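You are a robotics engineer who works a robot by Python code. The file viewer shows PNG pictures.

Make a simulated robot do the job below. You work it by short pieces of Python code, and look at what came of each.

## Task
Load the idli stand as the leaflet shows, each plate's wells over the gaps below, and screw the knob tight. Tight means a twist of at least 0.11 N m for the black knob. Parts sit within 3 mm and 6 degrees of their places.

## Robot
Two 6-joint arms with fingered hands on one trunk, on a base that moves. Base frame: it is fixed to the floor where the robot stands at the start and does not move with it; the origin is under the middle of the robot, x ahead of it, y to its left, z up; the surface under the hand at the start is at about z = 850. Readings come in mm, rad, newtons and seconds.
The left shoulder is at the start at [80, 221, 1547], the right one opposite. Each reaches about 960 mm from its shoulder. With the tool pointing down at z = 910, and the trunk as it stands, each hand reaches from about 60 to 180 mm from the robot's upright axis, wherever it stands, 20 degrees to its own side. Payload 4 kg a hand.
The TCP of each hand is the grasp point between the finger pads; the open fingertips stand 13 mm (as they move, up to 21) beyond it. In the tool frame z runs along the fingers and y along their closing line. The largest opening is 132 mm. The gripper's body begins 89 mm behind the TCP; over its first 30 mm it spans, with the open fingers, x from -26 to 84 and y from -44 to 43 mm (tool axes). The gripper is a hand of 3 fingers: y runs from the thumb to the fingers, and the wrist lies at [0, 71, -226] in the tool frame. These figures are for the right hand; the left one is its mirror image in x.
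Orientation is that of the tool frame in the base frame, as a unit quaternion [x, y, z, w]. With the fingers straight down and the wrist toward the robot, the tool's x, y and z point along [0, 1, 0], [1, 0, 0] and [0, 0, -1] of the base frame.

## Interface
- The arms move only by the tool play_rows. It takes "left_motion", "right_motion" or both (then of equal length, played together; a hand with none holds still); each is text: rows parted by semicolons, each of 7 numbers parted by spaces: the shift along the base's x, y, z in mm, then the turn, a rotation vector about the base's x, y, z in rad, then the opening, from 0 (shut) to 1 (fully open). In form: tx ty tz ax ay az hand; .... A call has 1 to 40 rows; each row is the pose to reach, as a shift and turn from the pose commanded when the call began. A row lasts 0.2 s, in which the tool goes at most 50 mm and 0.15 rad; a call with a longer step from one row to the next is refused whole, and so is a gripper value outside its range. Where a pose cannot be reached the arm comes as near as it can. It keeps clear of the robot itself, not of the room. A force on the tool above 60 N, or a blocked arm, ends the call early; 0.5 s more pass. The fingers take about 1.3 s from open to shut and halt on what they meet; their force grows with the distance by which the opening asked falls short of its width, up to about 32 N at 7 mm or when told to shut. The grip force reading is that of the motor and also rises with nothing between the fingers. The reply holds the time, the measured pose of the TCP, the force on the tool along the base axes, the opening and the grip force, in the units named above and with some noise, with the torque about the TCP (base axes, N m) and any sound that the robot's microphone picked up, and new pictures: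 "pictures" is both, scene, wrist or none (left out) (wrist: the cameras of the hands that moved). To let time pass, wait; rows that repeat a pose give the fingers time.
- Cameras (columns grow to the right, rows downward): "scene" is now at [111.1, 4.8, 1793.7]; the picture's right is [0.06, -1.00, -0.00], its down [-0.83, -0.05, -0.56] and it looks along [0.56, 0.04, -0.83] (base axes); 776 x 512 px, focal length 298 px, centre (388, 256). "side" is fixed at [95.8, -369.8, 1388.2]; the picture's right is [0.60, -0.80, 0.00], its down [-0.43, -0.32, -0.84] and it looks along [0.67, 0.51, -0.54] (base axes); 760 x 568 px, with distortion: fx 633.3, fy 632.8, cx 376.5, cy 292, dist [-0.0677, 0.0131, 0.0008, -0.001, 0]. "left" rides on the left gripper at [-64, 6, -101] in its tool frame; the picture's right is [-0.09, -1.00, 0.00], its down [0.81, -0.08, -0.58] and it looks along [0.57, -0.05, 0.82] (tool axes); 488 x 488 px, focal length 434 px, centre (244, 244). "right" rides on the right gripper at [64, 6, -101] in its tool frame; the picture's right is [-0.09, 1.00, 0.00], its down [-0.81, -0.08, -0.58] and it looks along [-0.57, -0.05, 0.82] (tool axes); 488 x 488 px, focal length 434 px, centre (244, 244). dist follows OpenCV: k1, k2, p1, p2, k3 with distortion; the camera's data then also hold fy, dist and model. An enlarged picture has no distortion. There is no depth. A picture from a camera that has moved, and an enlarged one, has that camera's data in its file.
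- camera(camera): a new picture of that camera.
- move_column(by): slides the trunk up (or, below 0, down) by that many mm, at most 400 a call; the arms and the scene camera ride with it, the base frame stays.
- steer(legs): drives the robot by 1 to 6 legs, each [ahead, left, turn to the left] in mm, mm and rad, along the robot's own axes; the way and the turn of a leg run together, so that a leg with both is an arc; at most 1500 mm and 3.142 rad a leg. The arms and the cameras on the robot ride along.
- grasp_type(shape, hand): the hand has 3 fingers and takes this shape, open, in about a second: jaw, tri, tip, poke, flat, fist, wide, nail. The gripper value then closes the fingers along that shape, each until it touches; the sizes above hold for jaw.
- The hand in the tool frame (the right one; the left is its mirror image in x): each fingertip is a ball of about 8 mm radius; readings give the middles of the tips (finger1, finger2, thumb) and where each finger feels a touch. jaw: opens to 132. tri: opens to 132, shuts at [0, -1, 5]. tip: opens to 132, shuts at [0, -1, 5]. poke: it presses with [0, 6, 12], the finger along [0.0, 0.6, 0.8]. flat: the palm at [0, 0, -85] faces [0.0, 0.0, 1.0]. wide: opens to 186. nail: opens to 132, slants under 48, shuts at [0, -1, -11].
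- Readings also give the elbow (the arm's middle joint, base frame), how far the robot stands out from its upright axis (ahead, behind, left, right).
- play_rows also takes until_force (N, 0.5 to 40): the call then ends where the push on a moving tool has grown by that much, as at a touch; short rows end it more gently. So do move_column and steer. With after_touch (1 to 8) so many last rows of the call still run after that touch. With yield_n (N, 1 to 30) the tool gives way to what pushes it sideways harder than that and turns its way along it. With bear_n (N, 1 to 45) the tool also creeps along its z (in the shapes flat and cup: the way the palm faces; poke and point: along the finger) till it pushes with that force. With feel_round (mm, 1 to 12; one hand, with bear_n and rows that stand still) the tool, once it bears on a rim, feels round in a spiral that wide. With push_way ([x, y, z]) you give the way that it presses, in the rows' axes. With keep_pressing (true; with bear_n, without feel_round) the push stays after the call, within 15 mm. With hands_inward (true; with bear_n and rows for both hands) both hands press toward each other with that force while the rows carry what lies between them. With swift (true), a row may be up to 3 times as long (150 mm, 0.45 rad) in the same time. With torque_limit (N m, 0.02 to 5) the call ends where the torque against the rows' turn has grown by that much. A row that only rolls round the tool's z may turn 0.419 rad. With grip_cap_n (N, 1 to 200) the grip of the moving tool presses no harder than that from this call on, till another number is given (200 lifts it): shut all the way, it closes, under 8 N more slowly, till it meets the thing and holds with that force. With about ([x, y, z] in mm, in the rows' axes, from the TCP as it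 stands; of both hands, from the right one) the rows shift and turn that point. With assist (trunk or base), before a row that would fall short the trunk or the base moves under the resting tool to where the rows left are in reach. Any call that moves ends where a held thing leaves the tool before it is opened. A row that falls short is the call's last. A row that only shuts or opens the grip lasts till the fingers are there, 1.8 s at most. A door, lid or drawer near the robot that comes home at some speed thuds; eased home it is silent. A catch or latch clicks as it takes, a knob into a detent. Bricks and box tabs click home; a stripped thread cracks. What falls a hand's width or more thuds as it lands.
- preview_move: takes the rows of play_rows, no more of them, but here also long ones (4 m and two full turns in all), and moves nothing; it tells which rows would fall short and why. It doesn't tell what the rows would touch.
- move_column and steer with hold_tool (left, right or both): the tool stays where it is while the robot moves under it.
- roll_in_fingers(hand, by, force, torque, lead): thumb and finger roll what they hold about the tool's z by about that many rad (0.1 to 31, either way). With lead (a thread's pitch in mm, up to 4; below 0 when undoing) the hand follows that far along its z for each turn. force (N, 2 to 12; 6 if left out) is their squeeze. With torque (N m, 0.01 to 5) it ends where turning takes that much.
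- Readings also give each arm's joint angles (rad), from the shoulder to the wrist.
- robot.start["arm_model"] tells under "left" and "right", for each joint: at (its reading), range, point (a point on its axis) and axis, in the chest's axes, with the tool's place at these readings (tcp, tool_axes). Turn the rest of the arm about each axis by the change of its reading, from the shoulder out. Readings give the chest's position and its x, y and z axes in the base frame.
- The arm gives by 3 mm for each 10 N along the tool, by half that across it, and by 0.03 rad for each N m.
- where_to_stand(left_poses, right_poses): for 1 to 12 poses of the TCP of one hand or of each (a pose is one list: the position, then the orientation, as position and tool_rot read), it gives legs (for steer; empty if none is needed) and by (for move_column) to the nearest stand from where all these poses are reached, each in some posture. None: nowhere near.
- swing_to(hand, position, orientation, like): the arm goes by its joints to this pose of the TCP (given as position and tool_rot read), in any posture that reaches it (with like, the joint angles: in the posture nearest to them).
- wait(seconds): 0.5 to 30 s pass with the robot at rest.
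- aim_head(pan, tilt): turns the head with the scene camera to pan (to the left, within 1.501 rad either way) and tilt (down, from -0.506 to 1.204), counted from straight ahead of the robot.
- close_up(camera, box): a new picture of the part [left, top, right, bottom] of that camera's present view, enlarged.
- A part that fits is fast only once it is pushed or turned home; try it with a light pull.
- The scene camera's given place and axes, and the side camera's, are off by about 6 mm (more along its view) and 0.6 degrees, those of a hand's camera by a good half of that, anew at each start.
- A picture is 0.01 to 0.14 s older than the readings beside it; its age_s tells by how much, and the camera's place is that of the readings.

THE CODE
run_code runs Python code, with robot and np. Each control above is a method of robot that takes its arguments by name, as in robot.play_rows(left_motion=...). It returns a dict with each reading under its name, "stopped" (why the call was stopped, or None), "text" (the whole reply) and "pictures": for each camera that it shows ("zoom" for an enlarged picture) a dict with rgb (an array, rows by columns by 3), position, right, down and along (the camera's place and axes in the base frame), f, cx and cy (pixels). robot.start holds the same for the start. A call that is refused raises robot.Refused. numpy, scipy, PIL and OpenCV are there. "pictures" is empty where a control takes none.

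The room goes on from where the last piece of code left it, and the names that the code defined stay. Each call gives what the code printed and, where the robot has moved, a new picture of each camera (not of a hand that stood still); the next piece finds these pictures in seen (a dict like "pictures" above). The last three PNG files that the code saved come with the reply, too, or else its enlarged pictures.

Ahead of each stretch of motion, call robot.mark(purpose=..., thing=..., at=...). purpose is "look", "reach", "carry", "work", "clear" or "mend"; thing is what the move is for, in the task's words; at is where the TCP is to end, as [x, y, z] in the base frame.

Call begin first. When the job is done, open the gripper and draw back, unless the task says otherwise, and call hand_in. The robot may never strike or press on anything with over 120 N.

Request:
begin()

```text
The code runs in /workdir/runs/start0.
time_s: 0.0
left_position: [728.5, 220.8, 1017.4]
left_tool_rot: [0.685, 0.685, 0.174, 0.174]
left_wrist_force: [1.2, 0.1, 0.4]
left_torque: [0.03, 0.01, 0.0]
left_opening: 131.8
left_grip_force: 0.1
left_shape: jaw
left_fingertips: [[-11.9, 74.0, 4.7], [12.3, 73.9, 5.6], [0.2, -74.5, 4.9]]
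left_joint angles: [0.0, 0.639, 0.0, 0.99, 0.0, -1.826, 0.0]
left_elbow: [334.6, 219.3, 1269.3]
right_position: [646.0, -217.9, 987.3]
right_tool_rot: [0.708, 0.706, -0.001, -0.001]
right_wrist_force: [-0.1, 0.7, 0.3]
right_torque: [-0.01, 0.01, 0.02]
right_opening: 131.8
right_grip_force: 0.0
right_shape: jaw
right_fingertips: [[12.0, 73.7, 4.7], [-12.1, 74.0, 5.0], [0.3, -75.3, 3.7]]
right_joint angles: [-0.003, 0.862, 0.0, 0.466, 0.003, -2.025, 0.005]
right_elbow: [390.5, -220.6, 1330.6]
trunk travel left (down, up): [-800.0, 40.0]
robot x, y, heading: [-0.1, -1.2, 0.001]
stands out: [807.0, 290.0, 293.0, 293.0]
chest position: [6.1, -1.3, 1548.2]
chest axes: [[1.0, 0.0, -0.0038], [0.0, 1.0, 0.0], [0.0038, 0.0, 1.0]]
head pan, tilt: [0.063, 0.976]
at 0 s; pictures: scene, right, left, side
```

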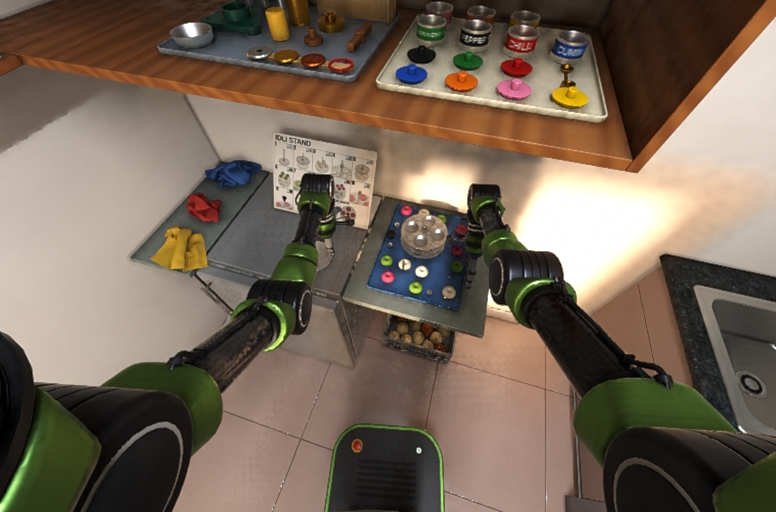

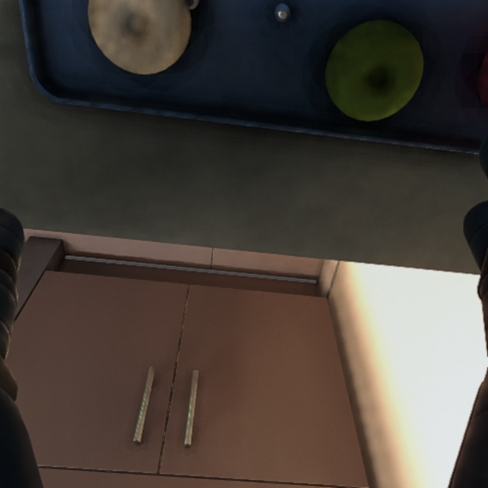

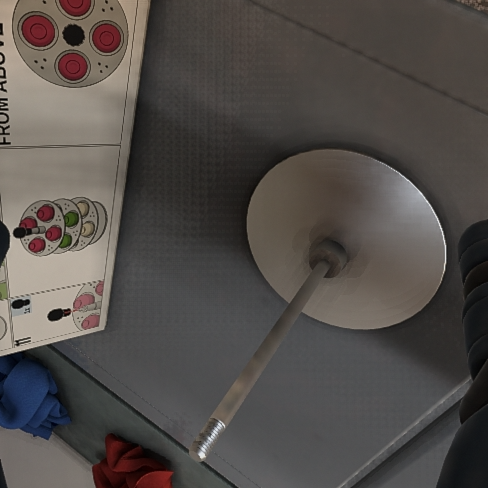

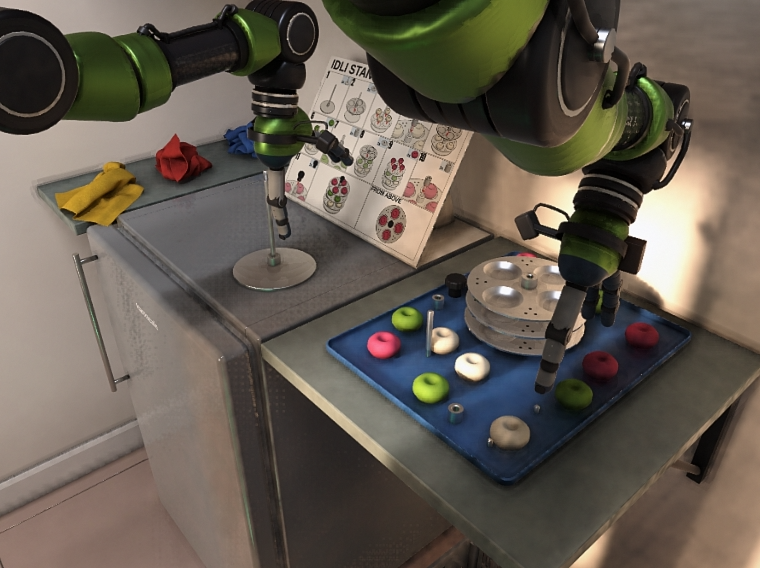

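```python
from PIL import Image
import json
def save(p,name,scale=1):
    im=Image.fromarray(np.asarray(p['rgb']).astype(np.uint8))
    if scale!=1: im=im.resize((int(im.width*scale),int(im.height*scale)),Image.LANCZOS)
    im.save(name)
r=robot.close_up(camera='scene',box=[265,125,385,235]); print(r['text']); save(r['pictures']['zoom'],'a.png')
r=robot.close_up(camera='side',box=[275,45,485,275]); save(r['pictures']['zoom'],'b.png')
r=robot.close_up(camera='scene',box=[360,195,480,320]); save(r['pictures']['zoom'],'c.png')
print(robot.start.keys())
print(robot.start['arm_model'])
```

```text
4.66 times; it has an f, cx and cy of its own
dict_keys(['stopped', 'text', 'time_s', 'left_position', 'left_tool_rot', 'left_wrist_force', 'left_torque', 'left_opening', 'left_grip_force', 'left_shape', 'left_fingertips', 'left_joint angles', 'left_elbow', 'right_position', 'right_tool_rot', 'right_wrist_force', 'right_torque', 'right_opening', 'right_grip_force', 'right_shape', 'right_fingertips', 'right_joint angles', 'right_elbow', 'trunk travel left (down, up)', 'robot x, y, heading', 'stands out', 'chest position', 'chest axes', 'head pan, tilt', 'pictures', 'arm_model'])
{'left': {'at': [0.0, 0.63931, 0.0, 0.99013, 0.0, -1.82474, 0.00017], 'range': [[-1.8675, 1.8675], [-1.15192, 2.16421], [0.0, 0.0], [0.03491, 2.56563], [-2.86234, 2.86234], [-2.00713, 2.00713], [-3.00197, 3.00197]], 'point': [[73.7, 220.8, 104.0], [74.1, 220.8, 0.4], [141.5, 220.8, -89.6], [329.3, 220.8, -276.9], [440.9, 220.8, -308.0], [673.0, 220.8, -293.5], [659.7, 220.8, -362.2]], 'axis': [[-0.0038, 0.0, 1.0], [0.0, -1.0, 0.0], [0.0, 0.0, 0.0], [0.0, -1.0, 0.0], [-0.9981, 0.0, -0.0623], [0.0, -1.0, -0.0001], [0.1905, -0.0001, 0.9817]], 'slides': [False, False, False, False, False, False, False], 'tcp': [720.6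, 220.8, -525.1], 'tool_axes': [[-0.0001, 1.0, 0.0001], [0.8745, 0.0001, 0.4851], [0.4851, 0.0002, -0.8745]]}, 'right': {'at': [-0.00419, 0.86254, 0.0, 0.4667, 0.00297, -2.02511, 0.00454], 'range': [[-1.8675, 1.8675], [-1.15192, 2.16421], [0.0, 0.0], [0.03491, 2.56563], [-2.86234, 2.86234], [-2.00713, 2.00713], [-3.00197, 3.00197]], 'point': [[73.7, -220.8, 104.0], [74.1, -220.8, 0.4], [159.8, -220.5, -72.4], [384.4, -219.6, -213.5], [481.8, -219.1, -276.2], [707.9, -218.2, -330.9], [663.2, -218.2, -384.8]], 'axis': [[0.0038, 0.0, -1.0], [0.0042, -1.0, 0.0], [0.0, 0.0, 0.0], [0.0042, -1.0, 0.0], [0.9719, 0.0041, -0.2355], [0.0035, -1.0, -0.0028], [-0.6381, 0.0, -0.7699]], 'slides': [False, False, False, False, False, False, False], 'tcp': [638.5, -218.2, -557.0], 'tool_axes': [[0.0001, 1.0, -0.0001], [1.0, -0.0001, 0.0061], [0.0061, -0.0001, -1.0]]}}
at 0 s; pictures: a.png, b.png, c.png
```

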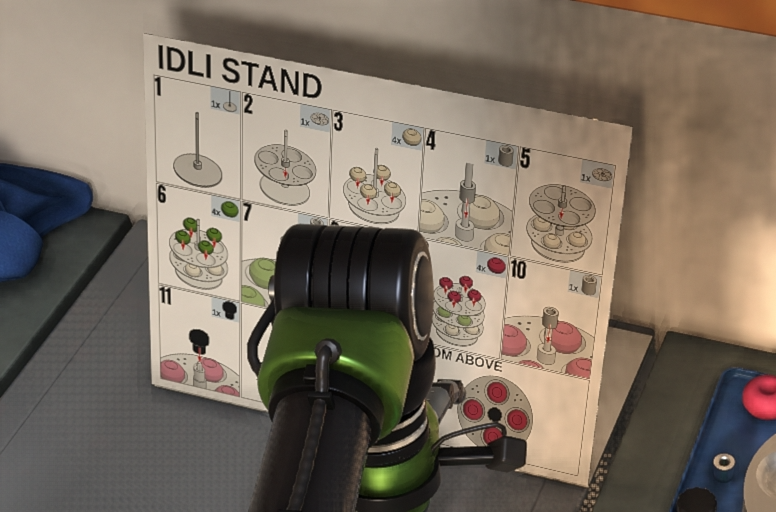

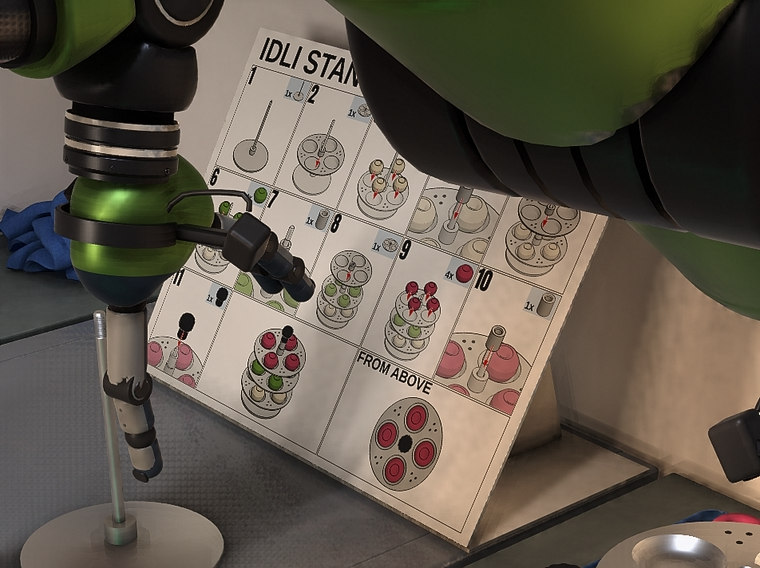

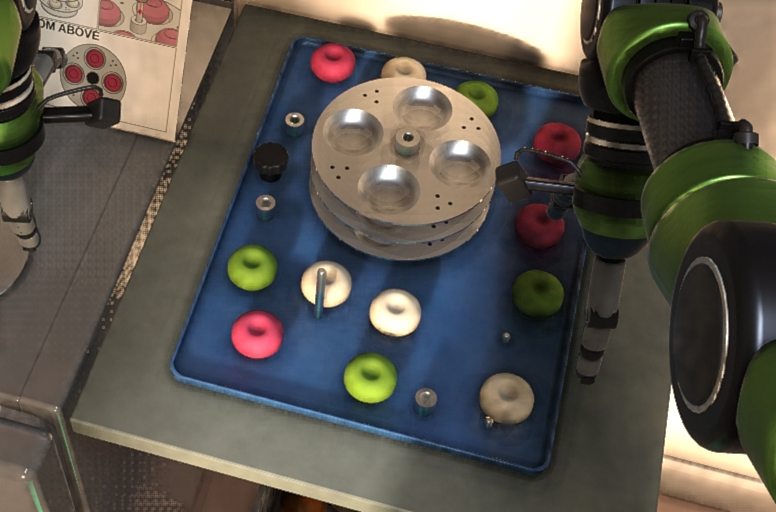

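```python
r=robot.close_up(camera='scene',box=[272,135,332,185]); save(r['pictures']['zoom'],'a.png',1.4)
r=robot.close_up(camera='scene',box=[315,140,380,195]); save(r['pictures']['zoom'],'b.png',1.4)
r=robot.close_up(camera='side',box=[310,110,470,260]); save(r['pictures']['zoom'],'c.png',1.5)
```

```text
at 0 s; pictures: a.png, b.png, c.png
```

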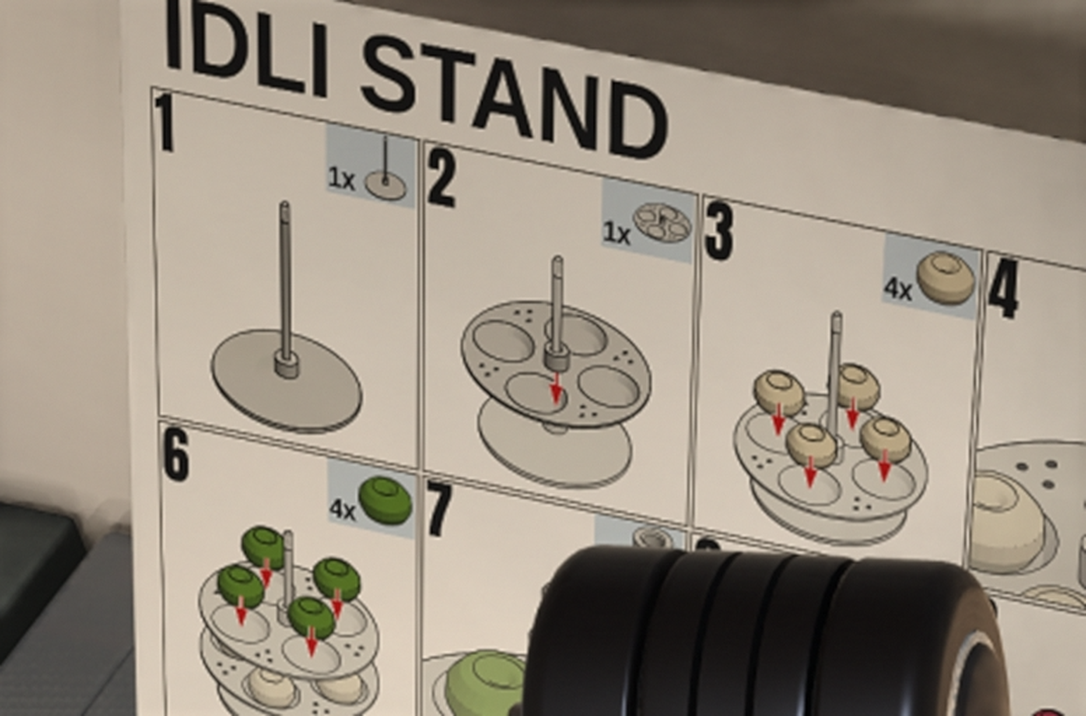

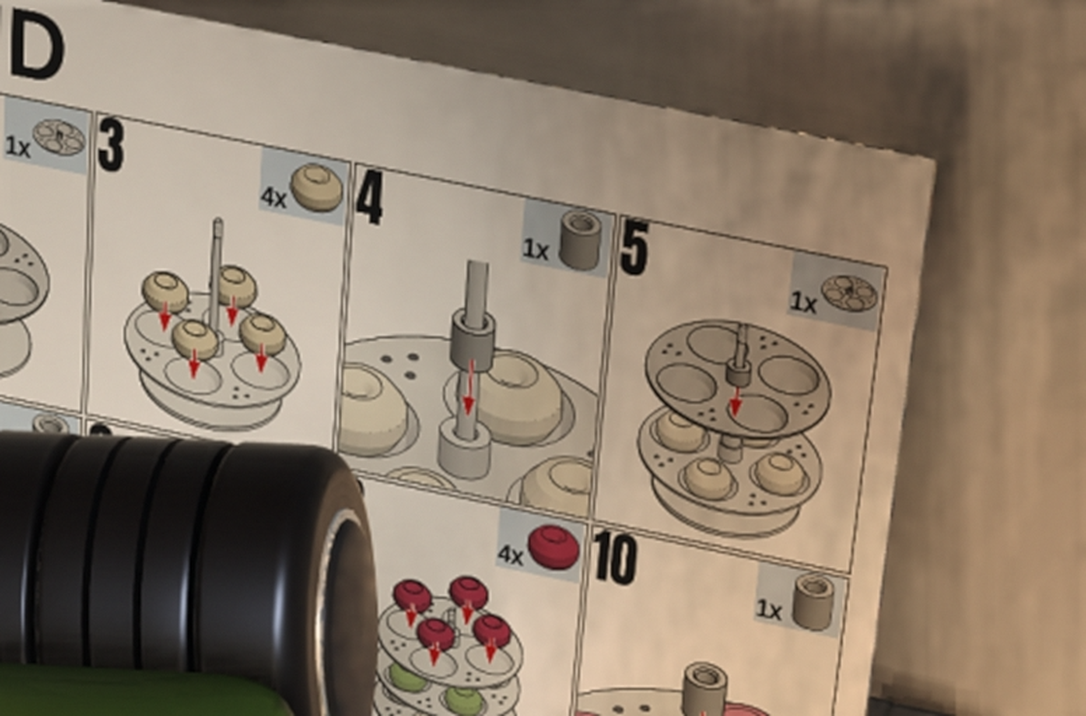

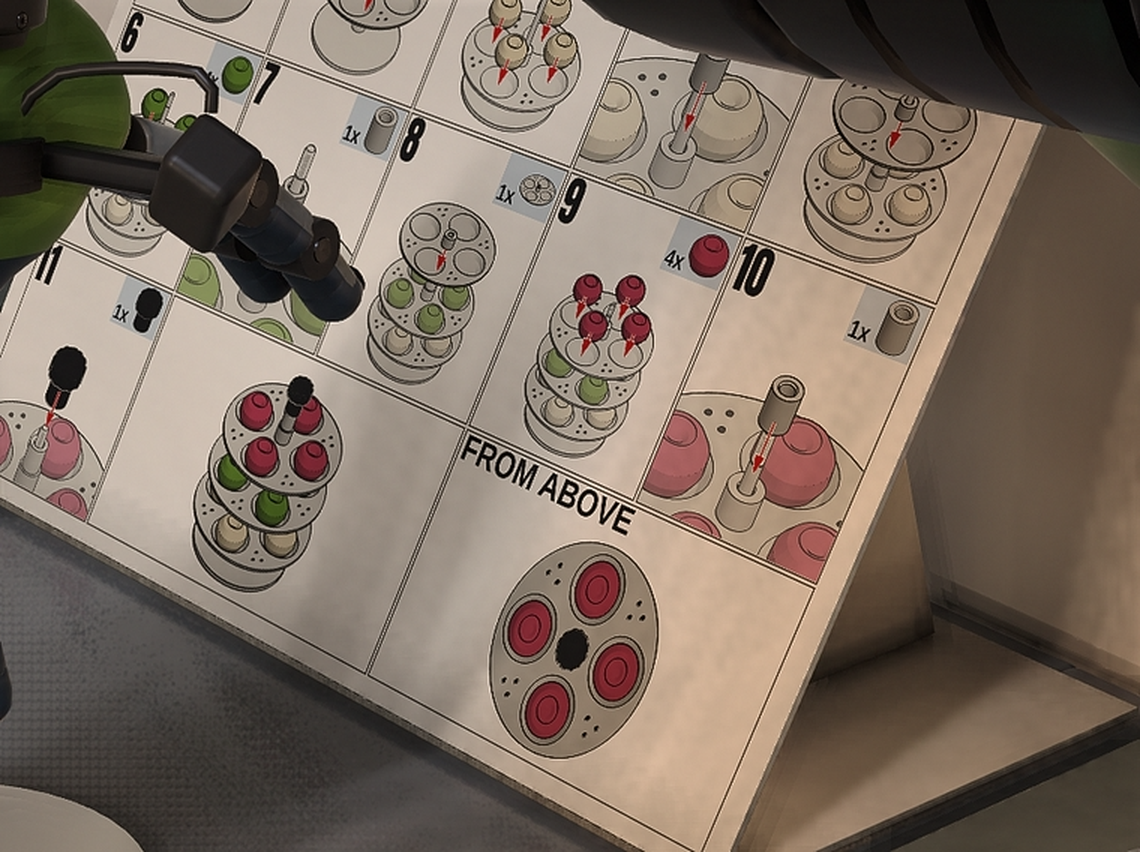

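```python
r=robot.close_up(camera='side',box=[420,235,600,375]); save(r['pictures']['zoom'],'a.png',1.4)
r=robot.close_up(camera='side',box=[350,290,590,470]); save(r['pictures']['zoom'],'b.png',1.4)
r=robot.close_up(camera='side',box=[190,160,360,300]); save(r['pictures']['zoom'],'c.png',1.4)
```

```text
at 0 s; pictures: a.png, b.png, c.png
```

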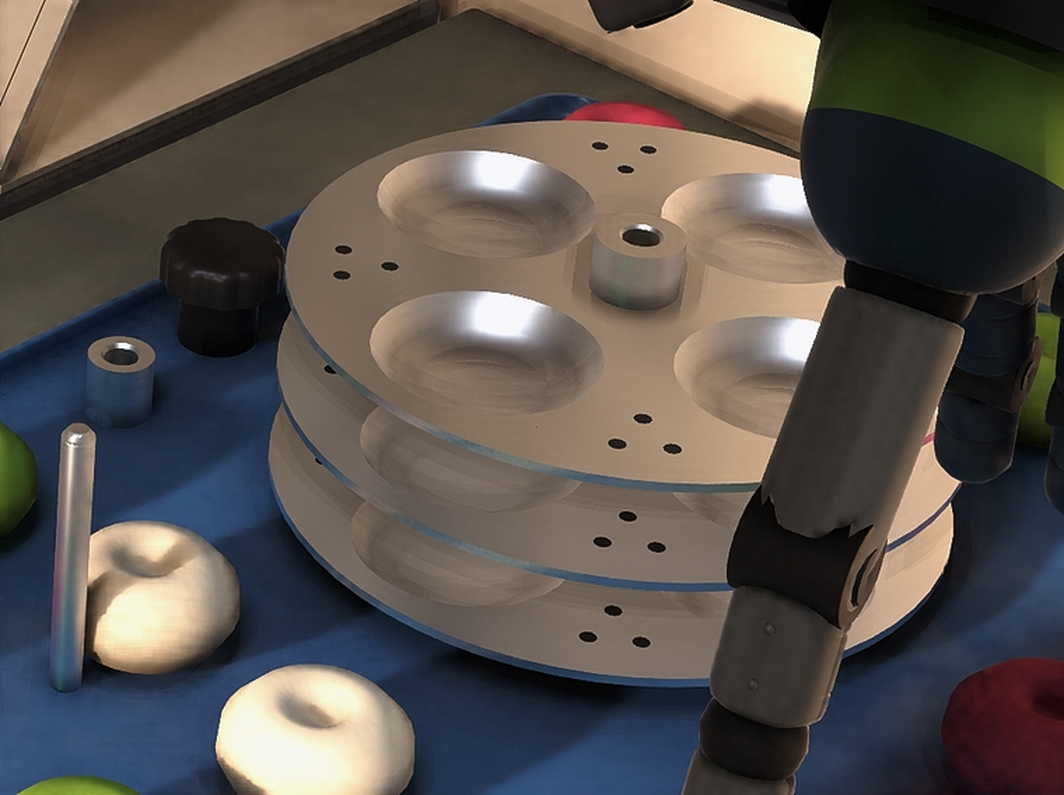

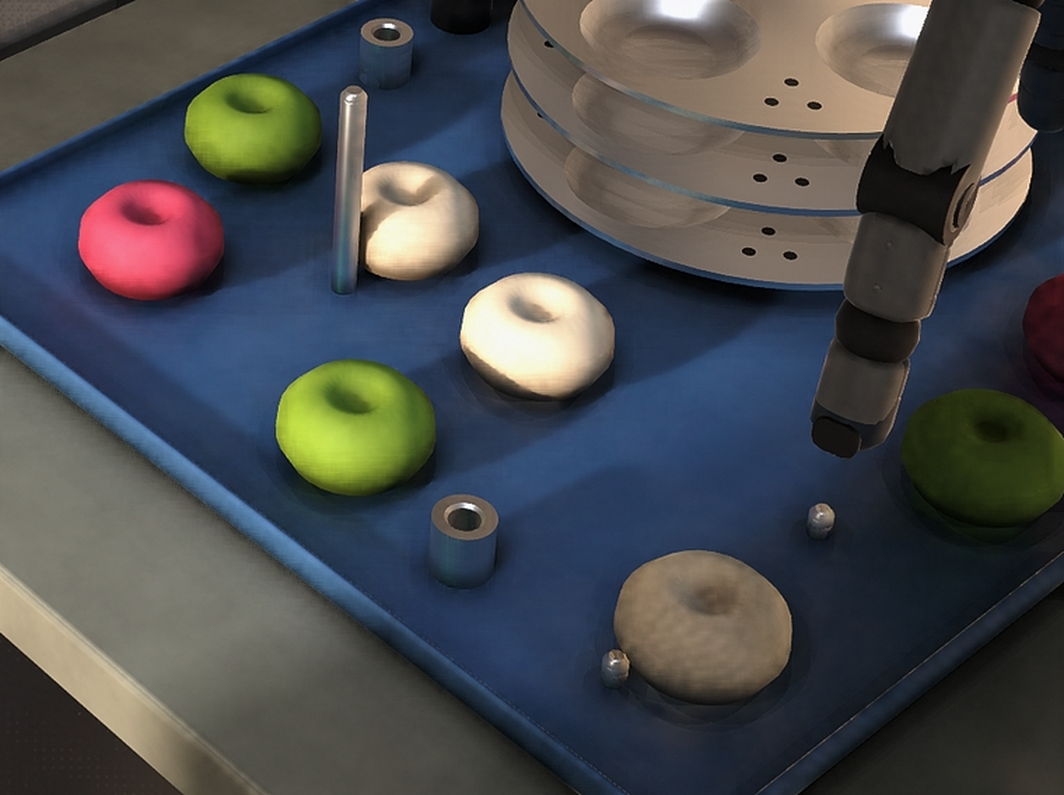

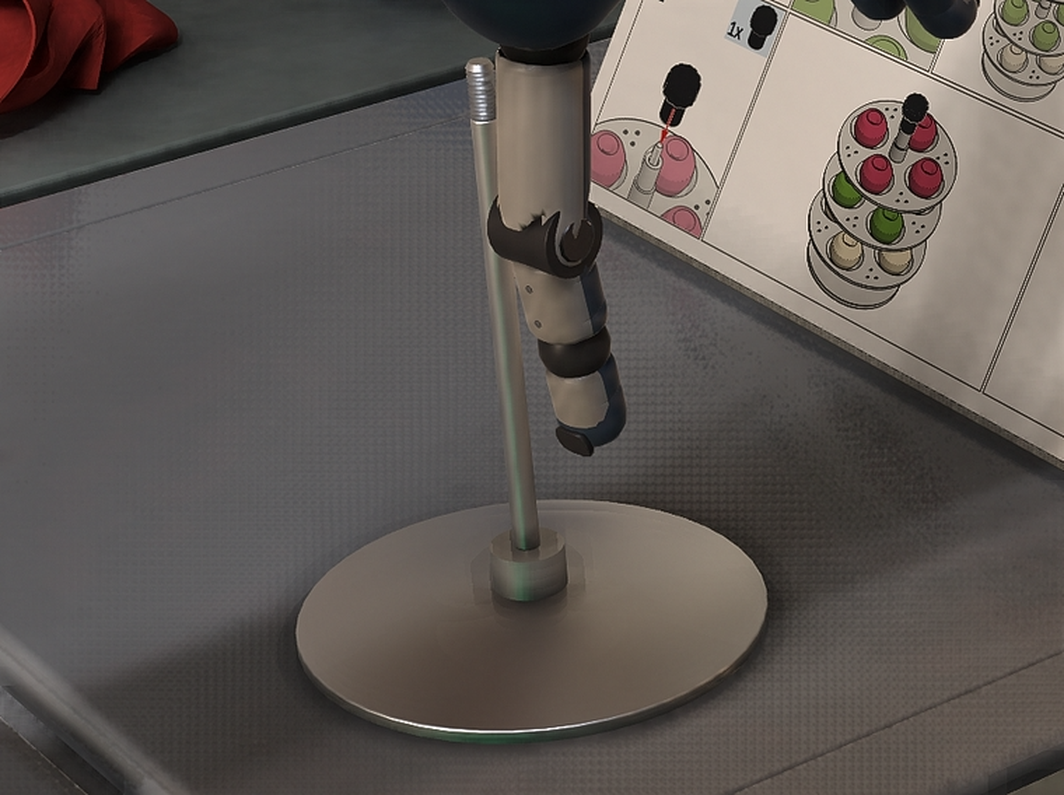

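```python
import time, cv2
for k,p in robot.start['pictures'].items():
    print(k,{a:(b if a!='rgb' else b.shape) for a,b in p.items()})
r=robot.close_up(camera='scene',box=[385,200,465,270]); z=r['pictures']['zoom']; print({a:(b if a!='rgb' else b.shape) for a,b in z.items()}); save(z,'a.png',1.5)
r=robot.close_up(camera='scene',box=[370,245,470,312]); save(r['pictures']['zoom'],'b.png',1.5)
r=robot.close_up(camera='scene',box=[280,220,360,290]); save(r['pictures']['zoom'],'c.png',1.5)
```

```text
scene {'position': array([ 111.1,    4.8, 1793.7]), 'right': array([ 6.35e-02, -9.98e-01, -2.00e-04]), 'down': array([-0.8285, -0.0525, -0.5575]), 'along': array([ 0.5564,  0.0356, -0.8302]), 'f': 297.5, 'cx': 388.0, 'cy': 256.0, 'age_s': 0.019, 'rgb': (512, 776, 3)}
right {'position': array([ 651.3, -154.7, 1085.3]), 'right': array([ 0.9959, -0.091 , -0.0017]), 'down': array([-0.0733, -0.8142,  0.5759]), 'along': array([-0.0538, -0.5734, -0.8175]), 'f': 434.0, 'cx': 244.0, 'cy': 244.0, 'age_s': 0.031, 'rgb': (488, 488, 3)}
left {'position': array([ 685.5,  157.2, 1107.7]), 'right': array([-0.8737, -0.0927, -0.4776]), 'down': array([-0.3424,  0.8144,  0.4685]), 'along': array([ 0.3455,  0.5729, -0.7432]), 'f': 434.0, 'cx': 244.0, 'cy': 244.0, 'age_s': 0.036, 'rgb': (488, 488, 3)}
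side {'position': array([  95.8, -369.8, 1388.2]), 'right': array([ 0.6049, -0.7963,  0.    ]), 'down': array([-0.4271, -0.3244, -0.844 ]), 'along': array([ 0.6721,  0.5105, -0.5364]), 'f': 633.3, 'cx': 376.5, 'cy': 292.0, 'fy': 632.8, 'dist': array([-0.0677,  0.0131,  0.0008, -0.001 ,  0.    ]), 'model': 'radial', 'age_s': 0.115, 'rgb': (568, 760, 3)}
{'position': array([ 111.1,    4.8, 1793.7]), 'right': array([ 6.35e-02, -9.98e-01, -2.00e-04]), 'down': array([-0.8285, -0.0525, -0.5575]), 'along': array([ 0.5564,  0.0356, -0.8302]), 'f': 2176.3, 'cx': 117.4, 'cy': 409.6, 'age_s': 0.019, 'rgb': (512, 776, 3)}
at 0 s; pictures: a.png, b.png, c.png
```

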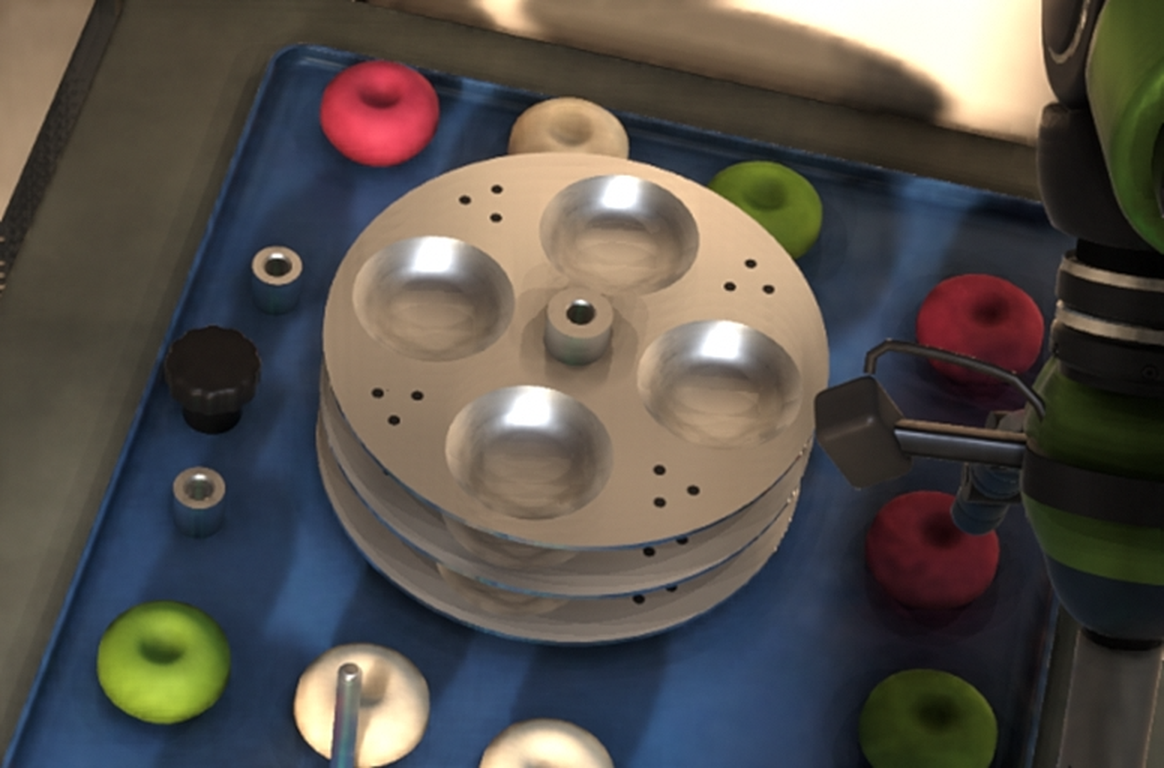

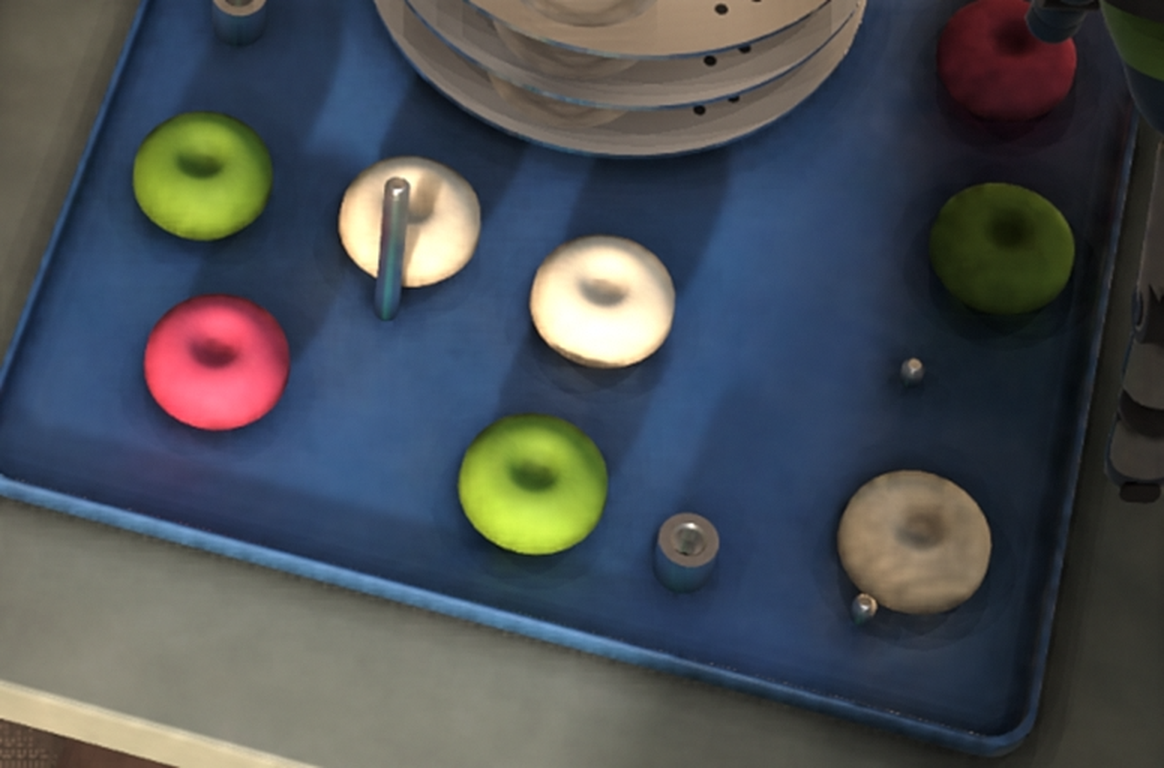

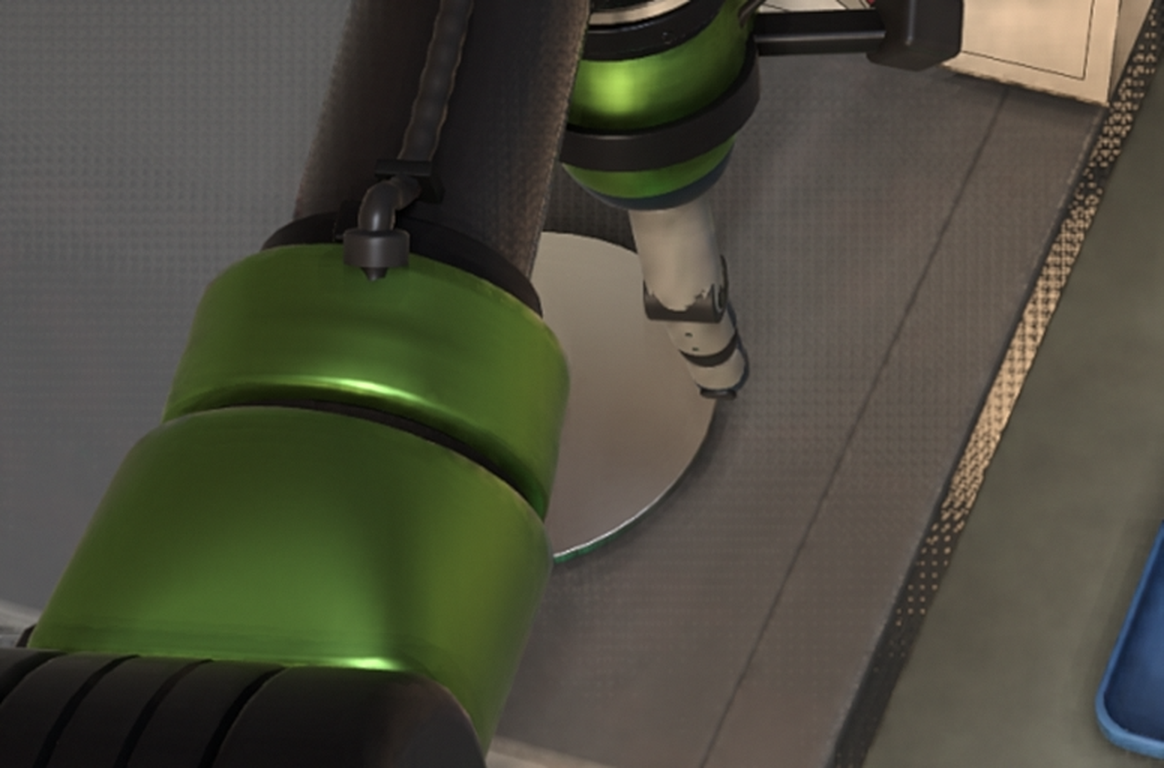

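```python
helper = r'''
import numpy as np, cv2, pickle, time
from PIL import Image, ImageDraw
from scipy.spatial.transform import Rotation as Rot
from scipy.optimize import least_squares
np.set_printoptions(precision=2,suppress=True,linewidth=160)
def save(p,name,scale=1,gain=1.0,gamma=1.0):
    a=np.asarray(p['rgb'] if isinstance(p,dict) else p).astype(float)
    a=np.clip(255*(np.clip(a*gain,0,255)/255)**gamma,0,255).astype(np.uint8)
    im=Image.fromarray(a)
    if scale!=1: im=im.resize((int(im.width*scale),int(im.height*scale)),Image.LANCZOS)
    im.save(name)
def camR(p):
    M=np.array([p['right'],p['down'],p['along']],float).T
    U,_,Vt=np.linalg.svd(M); return U@Vt
def ray(p,u,v):
    x=(u-p['cx'])/p['f']; y=(v-p['cy'])/p.get('fy',p['f'])
    if p.get('dist') is not None:
        q=cv2.undistortPoints(np.array([[[x,y]]],float),np.eye(3),np.array(p['dist'],float))[0,0]; x,y=q
    d=camR(p)@np.array([x,y,1.]); return np.array(p['position'],float),d/np.linalg.norm(d)
def proj(p,X):
    X=np.atleast_2d(np.asarray(X,float)); c=(X-np.array(p['position']))@camR(p)
    x=c[:,0]/c[:,2]; y=c[:,1]/c[:,2]
    if p.get('dist') is not None:
        k1,k2,p1,p2,k3=p['dist']; r2=x*x+y*y; k=1+k1*r2+k2*r2**2+k3*r2**3
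        x,y=x*k+2*p1*x*y+p2*(r2+2*x*x), y*k+p1*(r2+2*y*y)+2*p2*x*y
    return np.stack([x*p['f']+p['cx'],y*p.get('fy',p['f'])+p['cy']],1)
def onz(p,u,v,z):
    o,d=ray(p,u,v); return o+d*(z-o[2])/d[2]
def tri(obs):
    A=np.zeros((3,3)); b=np.zeros(3); rs=[ray(*o) for o in obs]
    for o,d in rs:
        M=np.eye(3)-np.outer(d,d); A+=M; b+=M@o
    X=np.linalg.solve(A,b)
    return X,[round(float(np.linalg.norm(np.cross(X-o,d))),2) for o,d in rs]
'''
open('helper.py','w').write(helper); exec(helper)
P={}
for k,p in robot.start['pictures'].items(): P['s0_'+k]=p
def zoom(cam,box,name=None):
    z=robot.close_up(camera=cam,box=[float(b) for b in box])['pictures']['zoom']; z['cam']=cam
    if name: P[name]=z
    return z
def zoomat(cam,X,name=None,mag=6,ref=None):
    p=ref if ref is not None else robot.camera(camera=cam)['pictures'][cam]
    u,v=proj(p,X)[0]; H,W=p['rgb'].shape[:2]; w=W/mag/2; h=H/mag/2
    u=np.clip(u,w,W-w); v=np.clip(v,h,H-h)
    return zoom(cam,[u-w,v-h,u+w,v+h],name)
save(zoom('scene',[360,205,489,290],'sc_tray'),'a.png',2)
save(zoom('side',[420,235,560,340],'sd_pl'),'b.png',2)
save(zoom('side',[400,350,560,470],'sd_near'),'c.png',2)
```

```text
at 0 s; pictures: a.png, b.png, c.png
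```

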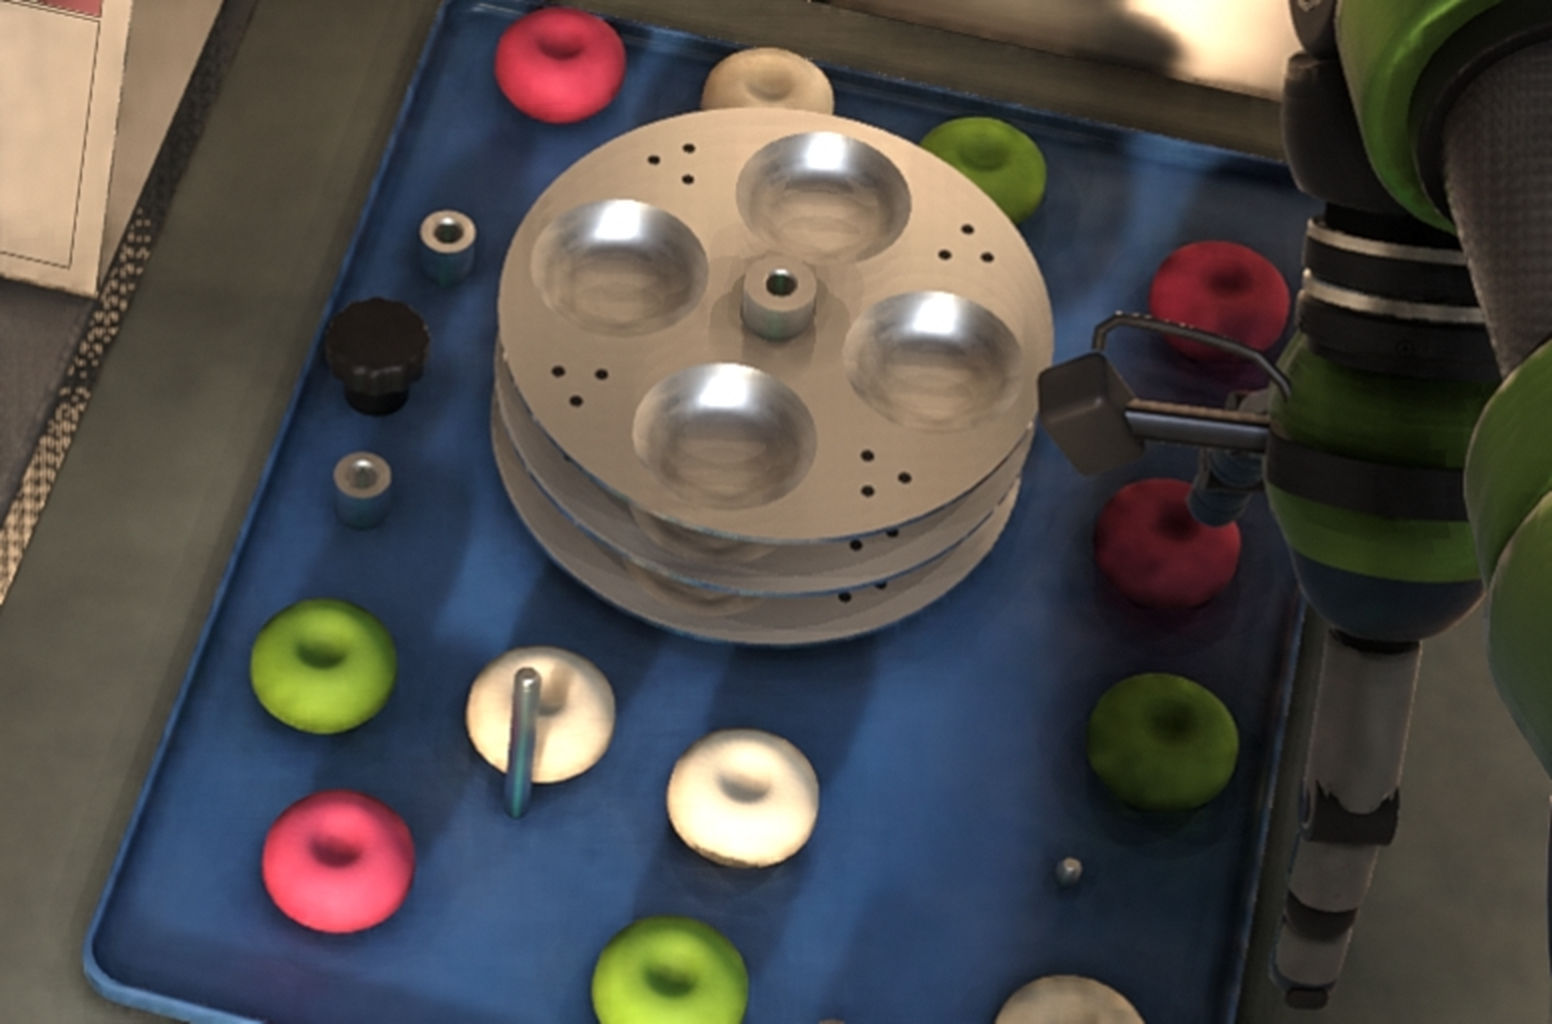

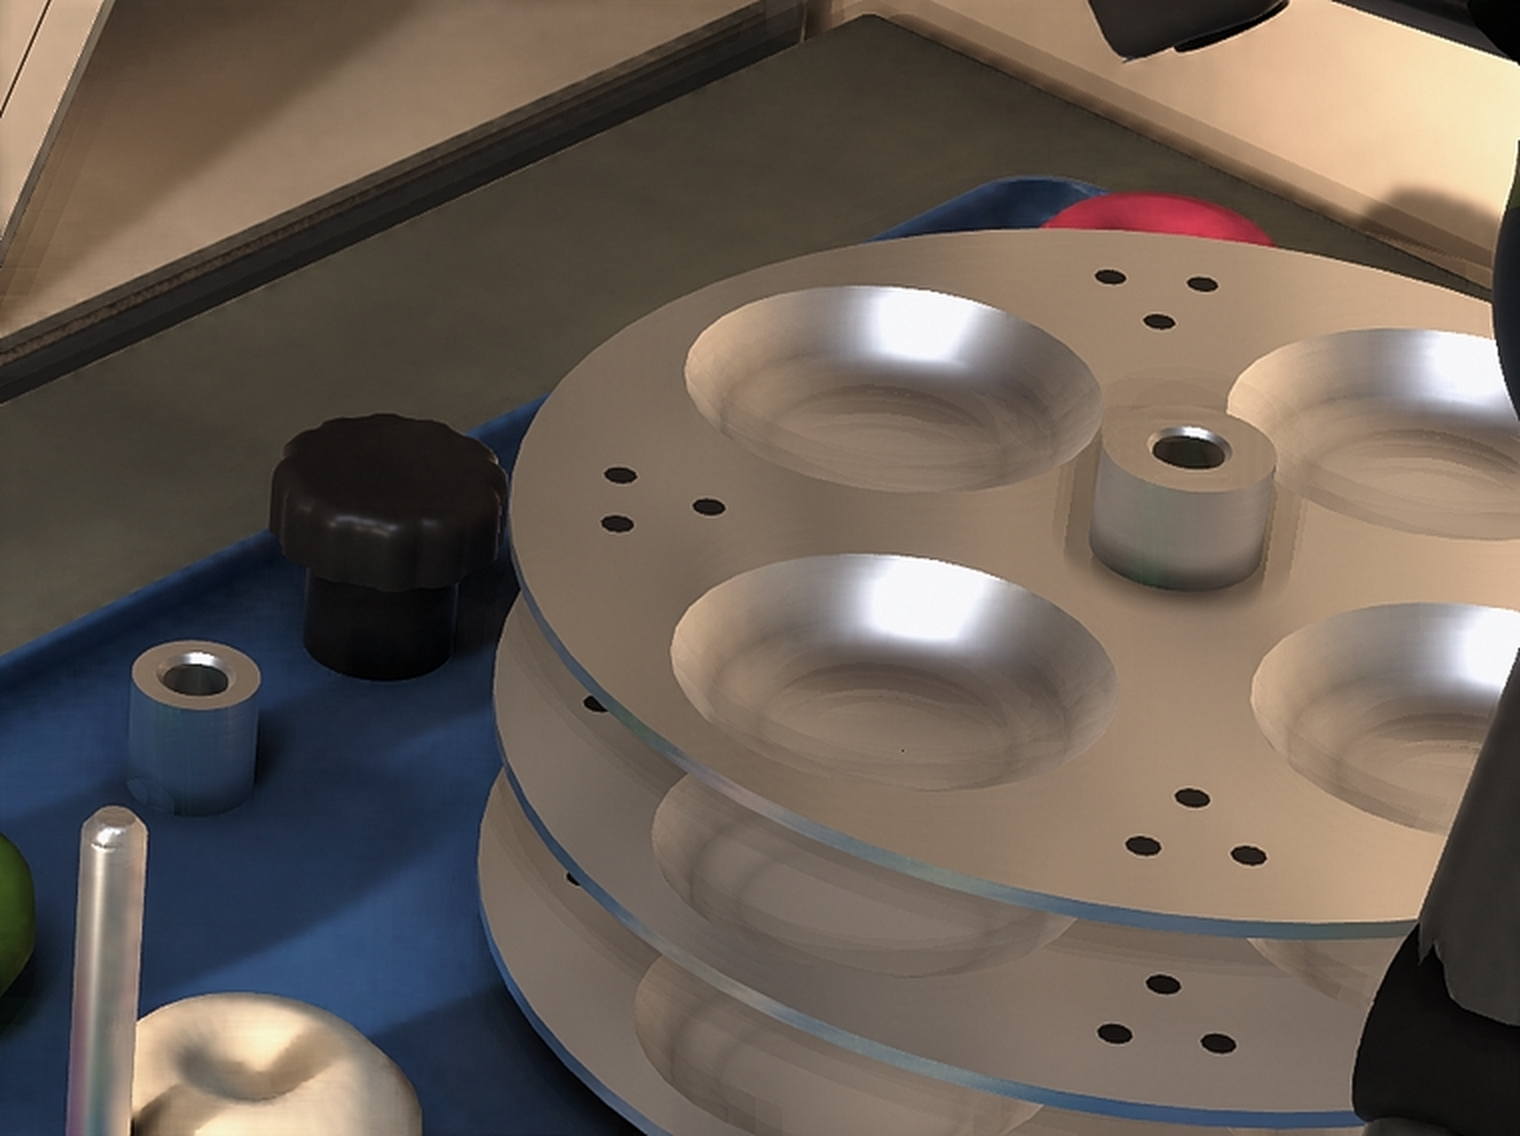

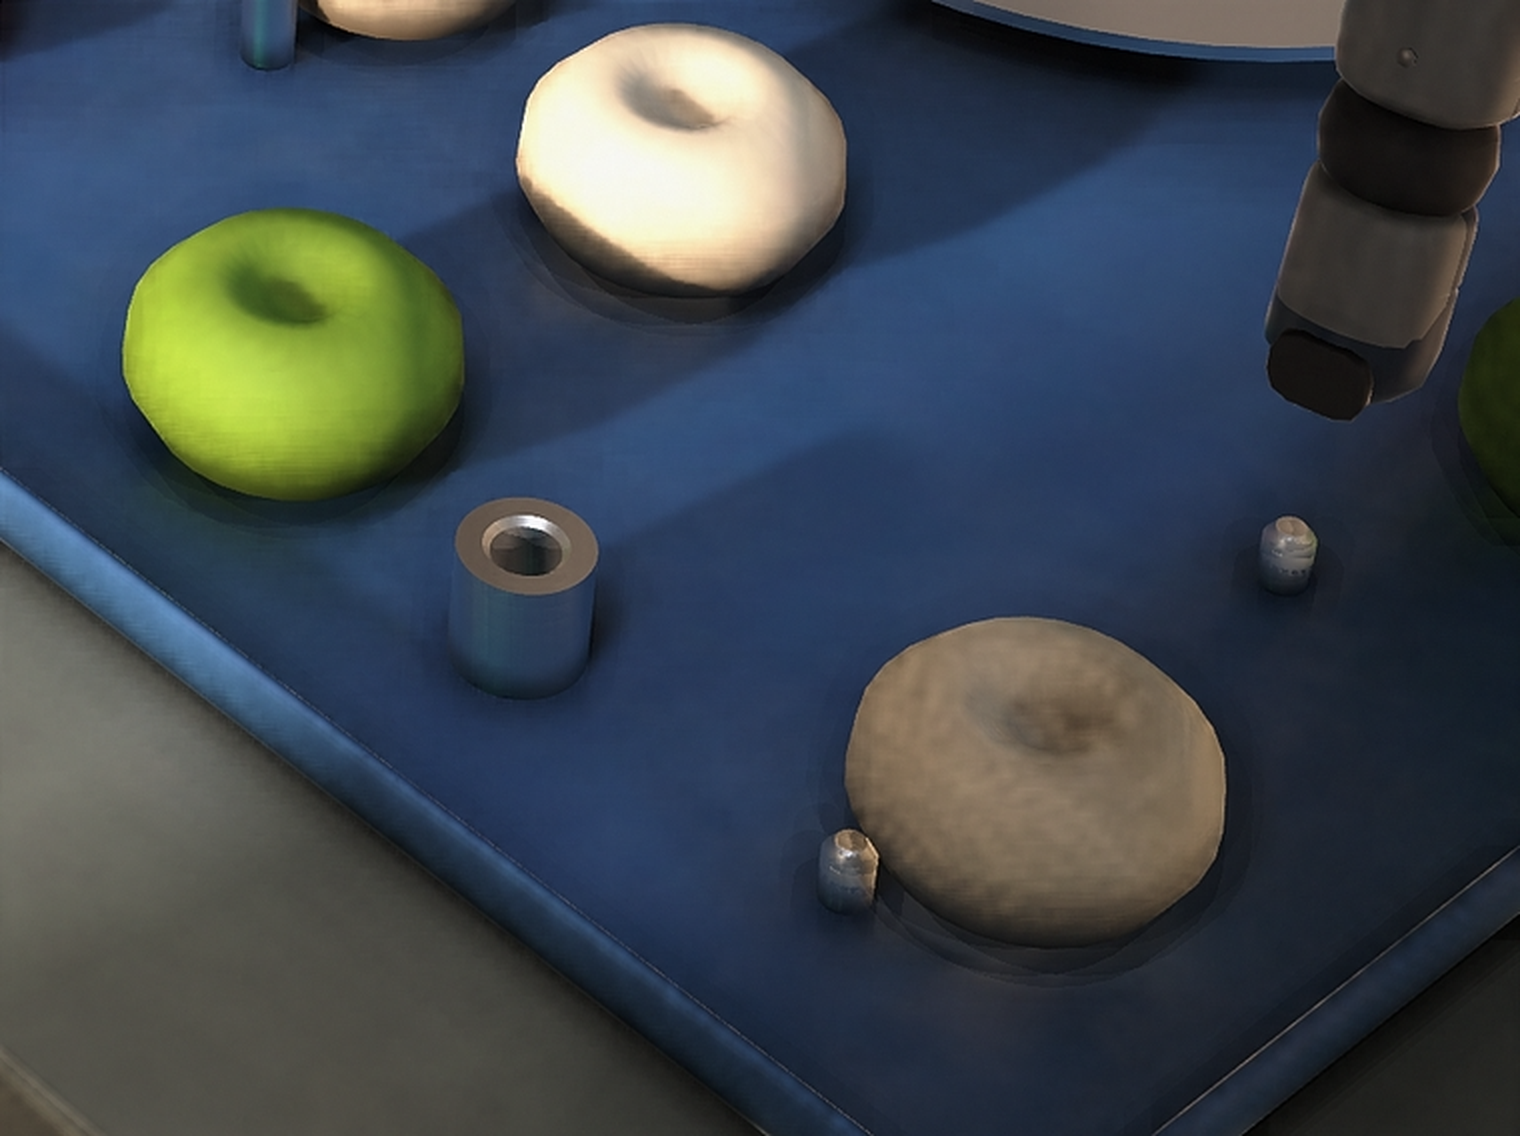

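```python
sc=P['sc_tray']; sd=P['sd_pl']; sn=P['sd_near']
def refine_dark(p,u,v,rad=9):
    g=np.asarray(p['rgb']).astype(float).mean(2)
    i0,j0=int(v),int(u)
    w=g[i0-rad:i0+rad+1,j0-rad:j0+rad+1]
    bg=np.median(np.r_[w[0],w[-1],w[:,0],w[:,-1]])
    m=np.clip((bg-w)/(bg-w.min())-0.3,0,0.5)
    yy,xx=np.mgrid[i0-rad:i0+rad+1,j0-rad:j0+rad+1]
    return (m*xx).sum()/m.sum()+.5,(m*yy).sum()/m.sum()+.5
holes={'a1':((654,160),(1110,277)),'a2':((689,148),(1202,285)),'a3':((688,180),(1160,321)),
 'b1':((558,371),(620,475)),'b2':((601,374),(709,507)),'b3':((576,401),(617,524)),
 'c1':((867,455),(1192,798)),'c2':((868,491),(1143,846)),'c3':((904,478),(1248,856)),
 'm2':((856,545),(1115,1034))}
H={}
for k,(a,b) in holes.items():
    ua=refine_dark(sc,a[0]/2,a[1]/2,6 if k!='m2' else 4); ub=refine_dark(sd,b[0]/2,b[1]/2,12)
    X,e=tri([(sc,*ua),(sd,*ub)]); H[k]=X; print(k,X,e)
print('hub',tri([(sc,781/2,282/2),(sd,1189/2,447/2)]))
print('spB',tri([(sc,363/2,474/2),(sd,196/2,675/2)]))
print('knob',tri([(sc,378/2,336/2),(sd,388/2,468/2)]))
print('tallpin',tri([(sc,527/2,674/2),(sd,114/2,815/2)]))
print('pin1',tri([(sc,1070/2,862/2),(sn,1290/2,525/2)]))
for k,a in {'d1':(945,255),'d2':(967,229),'d3':(987,257)}.items():
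    print(k,onz(sc,*refine_dark(sc,a[0]/2,a[1]/2,6),H['a1'][2]))
save(zoom('left',[170,400,251,481],'l_tip'),'a.png',1.5)
save(zoom('left',[230,130,460,360],'l_base'),'b.png',2)
save(zoom('side',[205,165,345,295],'sd_stand'),'c.png',2)
```

```text
a1 [875.43 -48.83 925.03] [1.22, 1.22]
a2 [880.92 -59.94 925.21] [1.23, 1.23]
a3 [867.74 -59.76 925.27] [1.27, 1.27]
b1 [788.76 -20.92 924.59] [1.47, 1.47]
b2 [788.3  -34.22 924.82] [1.53, 1.53]
b3 [777.73 -26.68 924.64] [1.52, 1.52]
c1 [ 761.5  -114.92  926.31] [1.76, 1.76]
c2 [ 748.37 -114.79  926.33] [1.8, 1.8]
c3 [ 753.81 -125.86  926.56] [1.8, 1.8]
m2 [ 748.53 -114.67  898.33] [1.93, 1.93]
hub (array([814.81, -87.38, 940.79]), [1.22, 1.22])
spB (array([784.07,  38.63, 872.53]), [1.38, 1.38])
knob (array([830.6 ,  36.61, 884.57]), [1.36, 1.36])
tallpin (array([675.08, -15.14, 929.42]), [1.95, 1.95])
pin1 (array([ 659.2 , -180.7 ,  867.54]), [2.43, 2.43])
d1 [ 840.72 -139.56  925.03]
d2 [ 851.55 -147.07  925.03]
d3 [ 840.51 -152.85  925.03]
at 0 s; pictures: a.png, b.png, c.png
```

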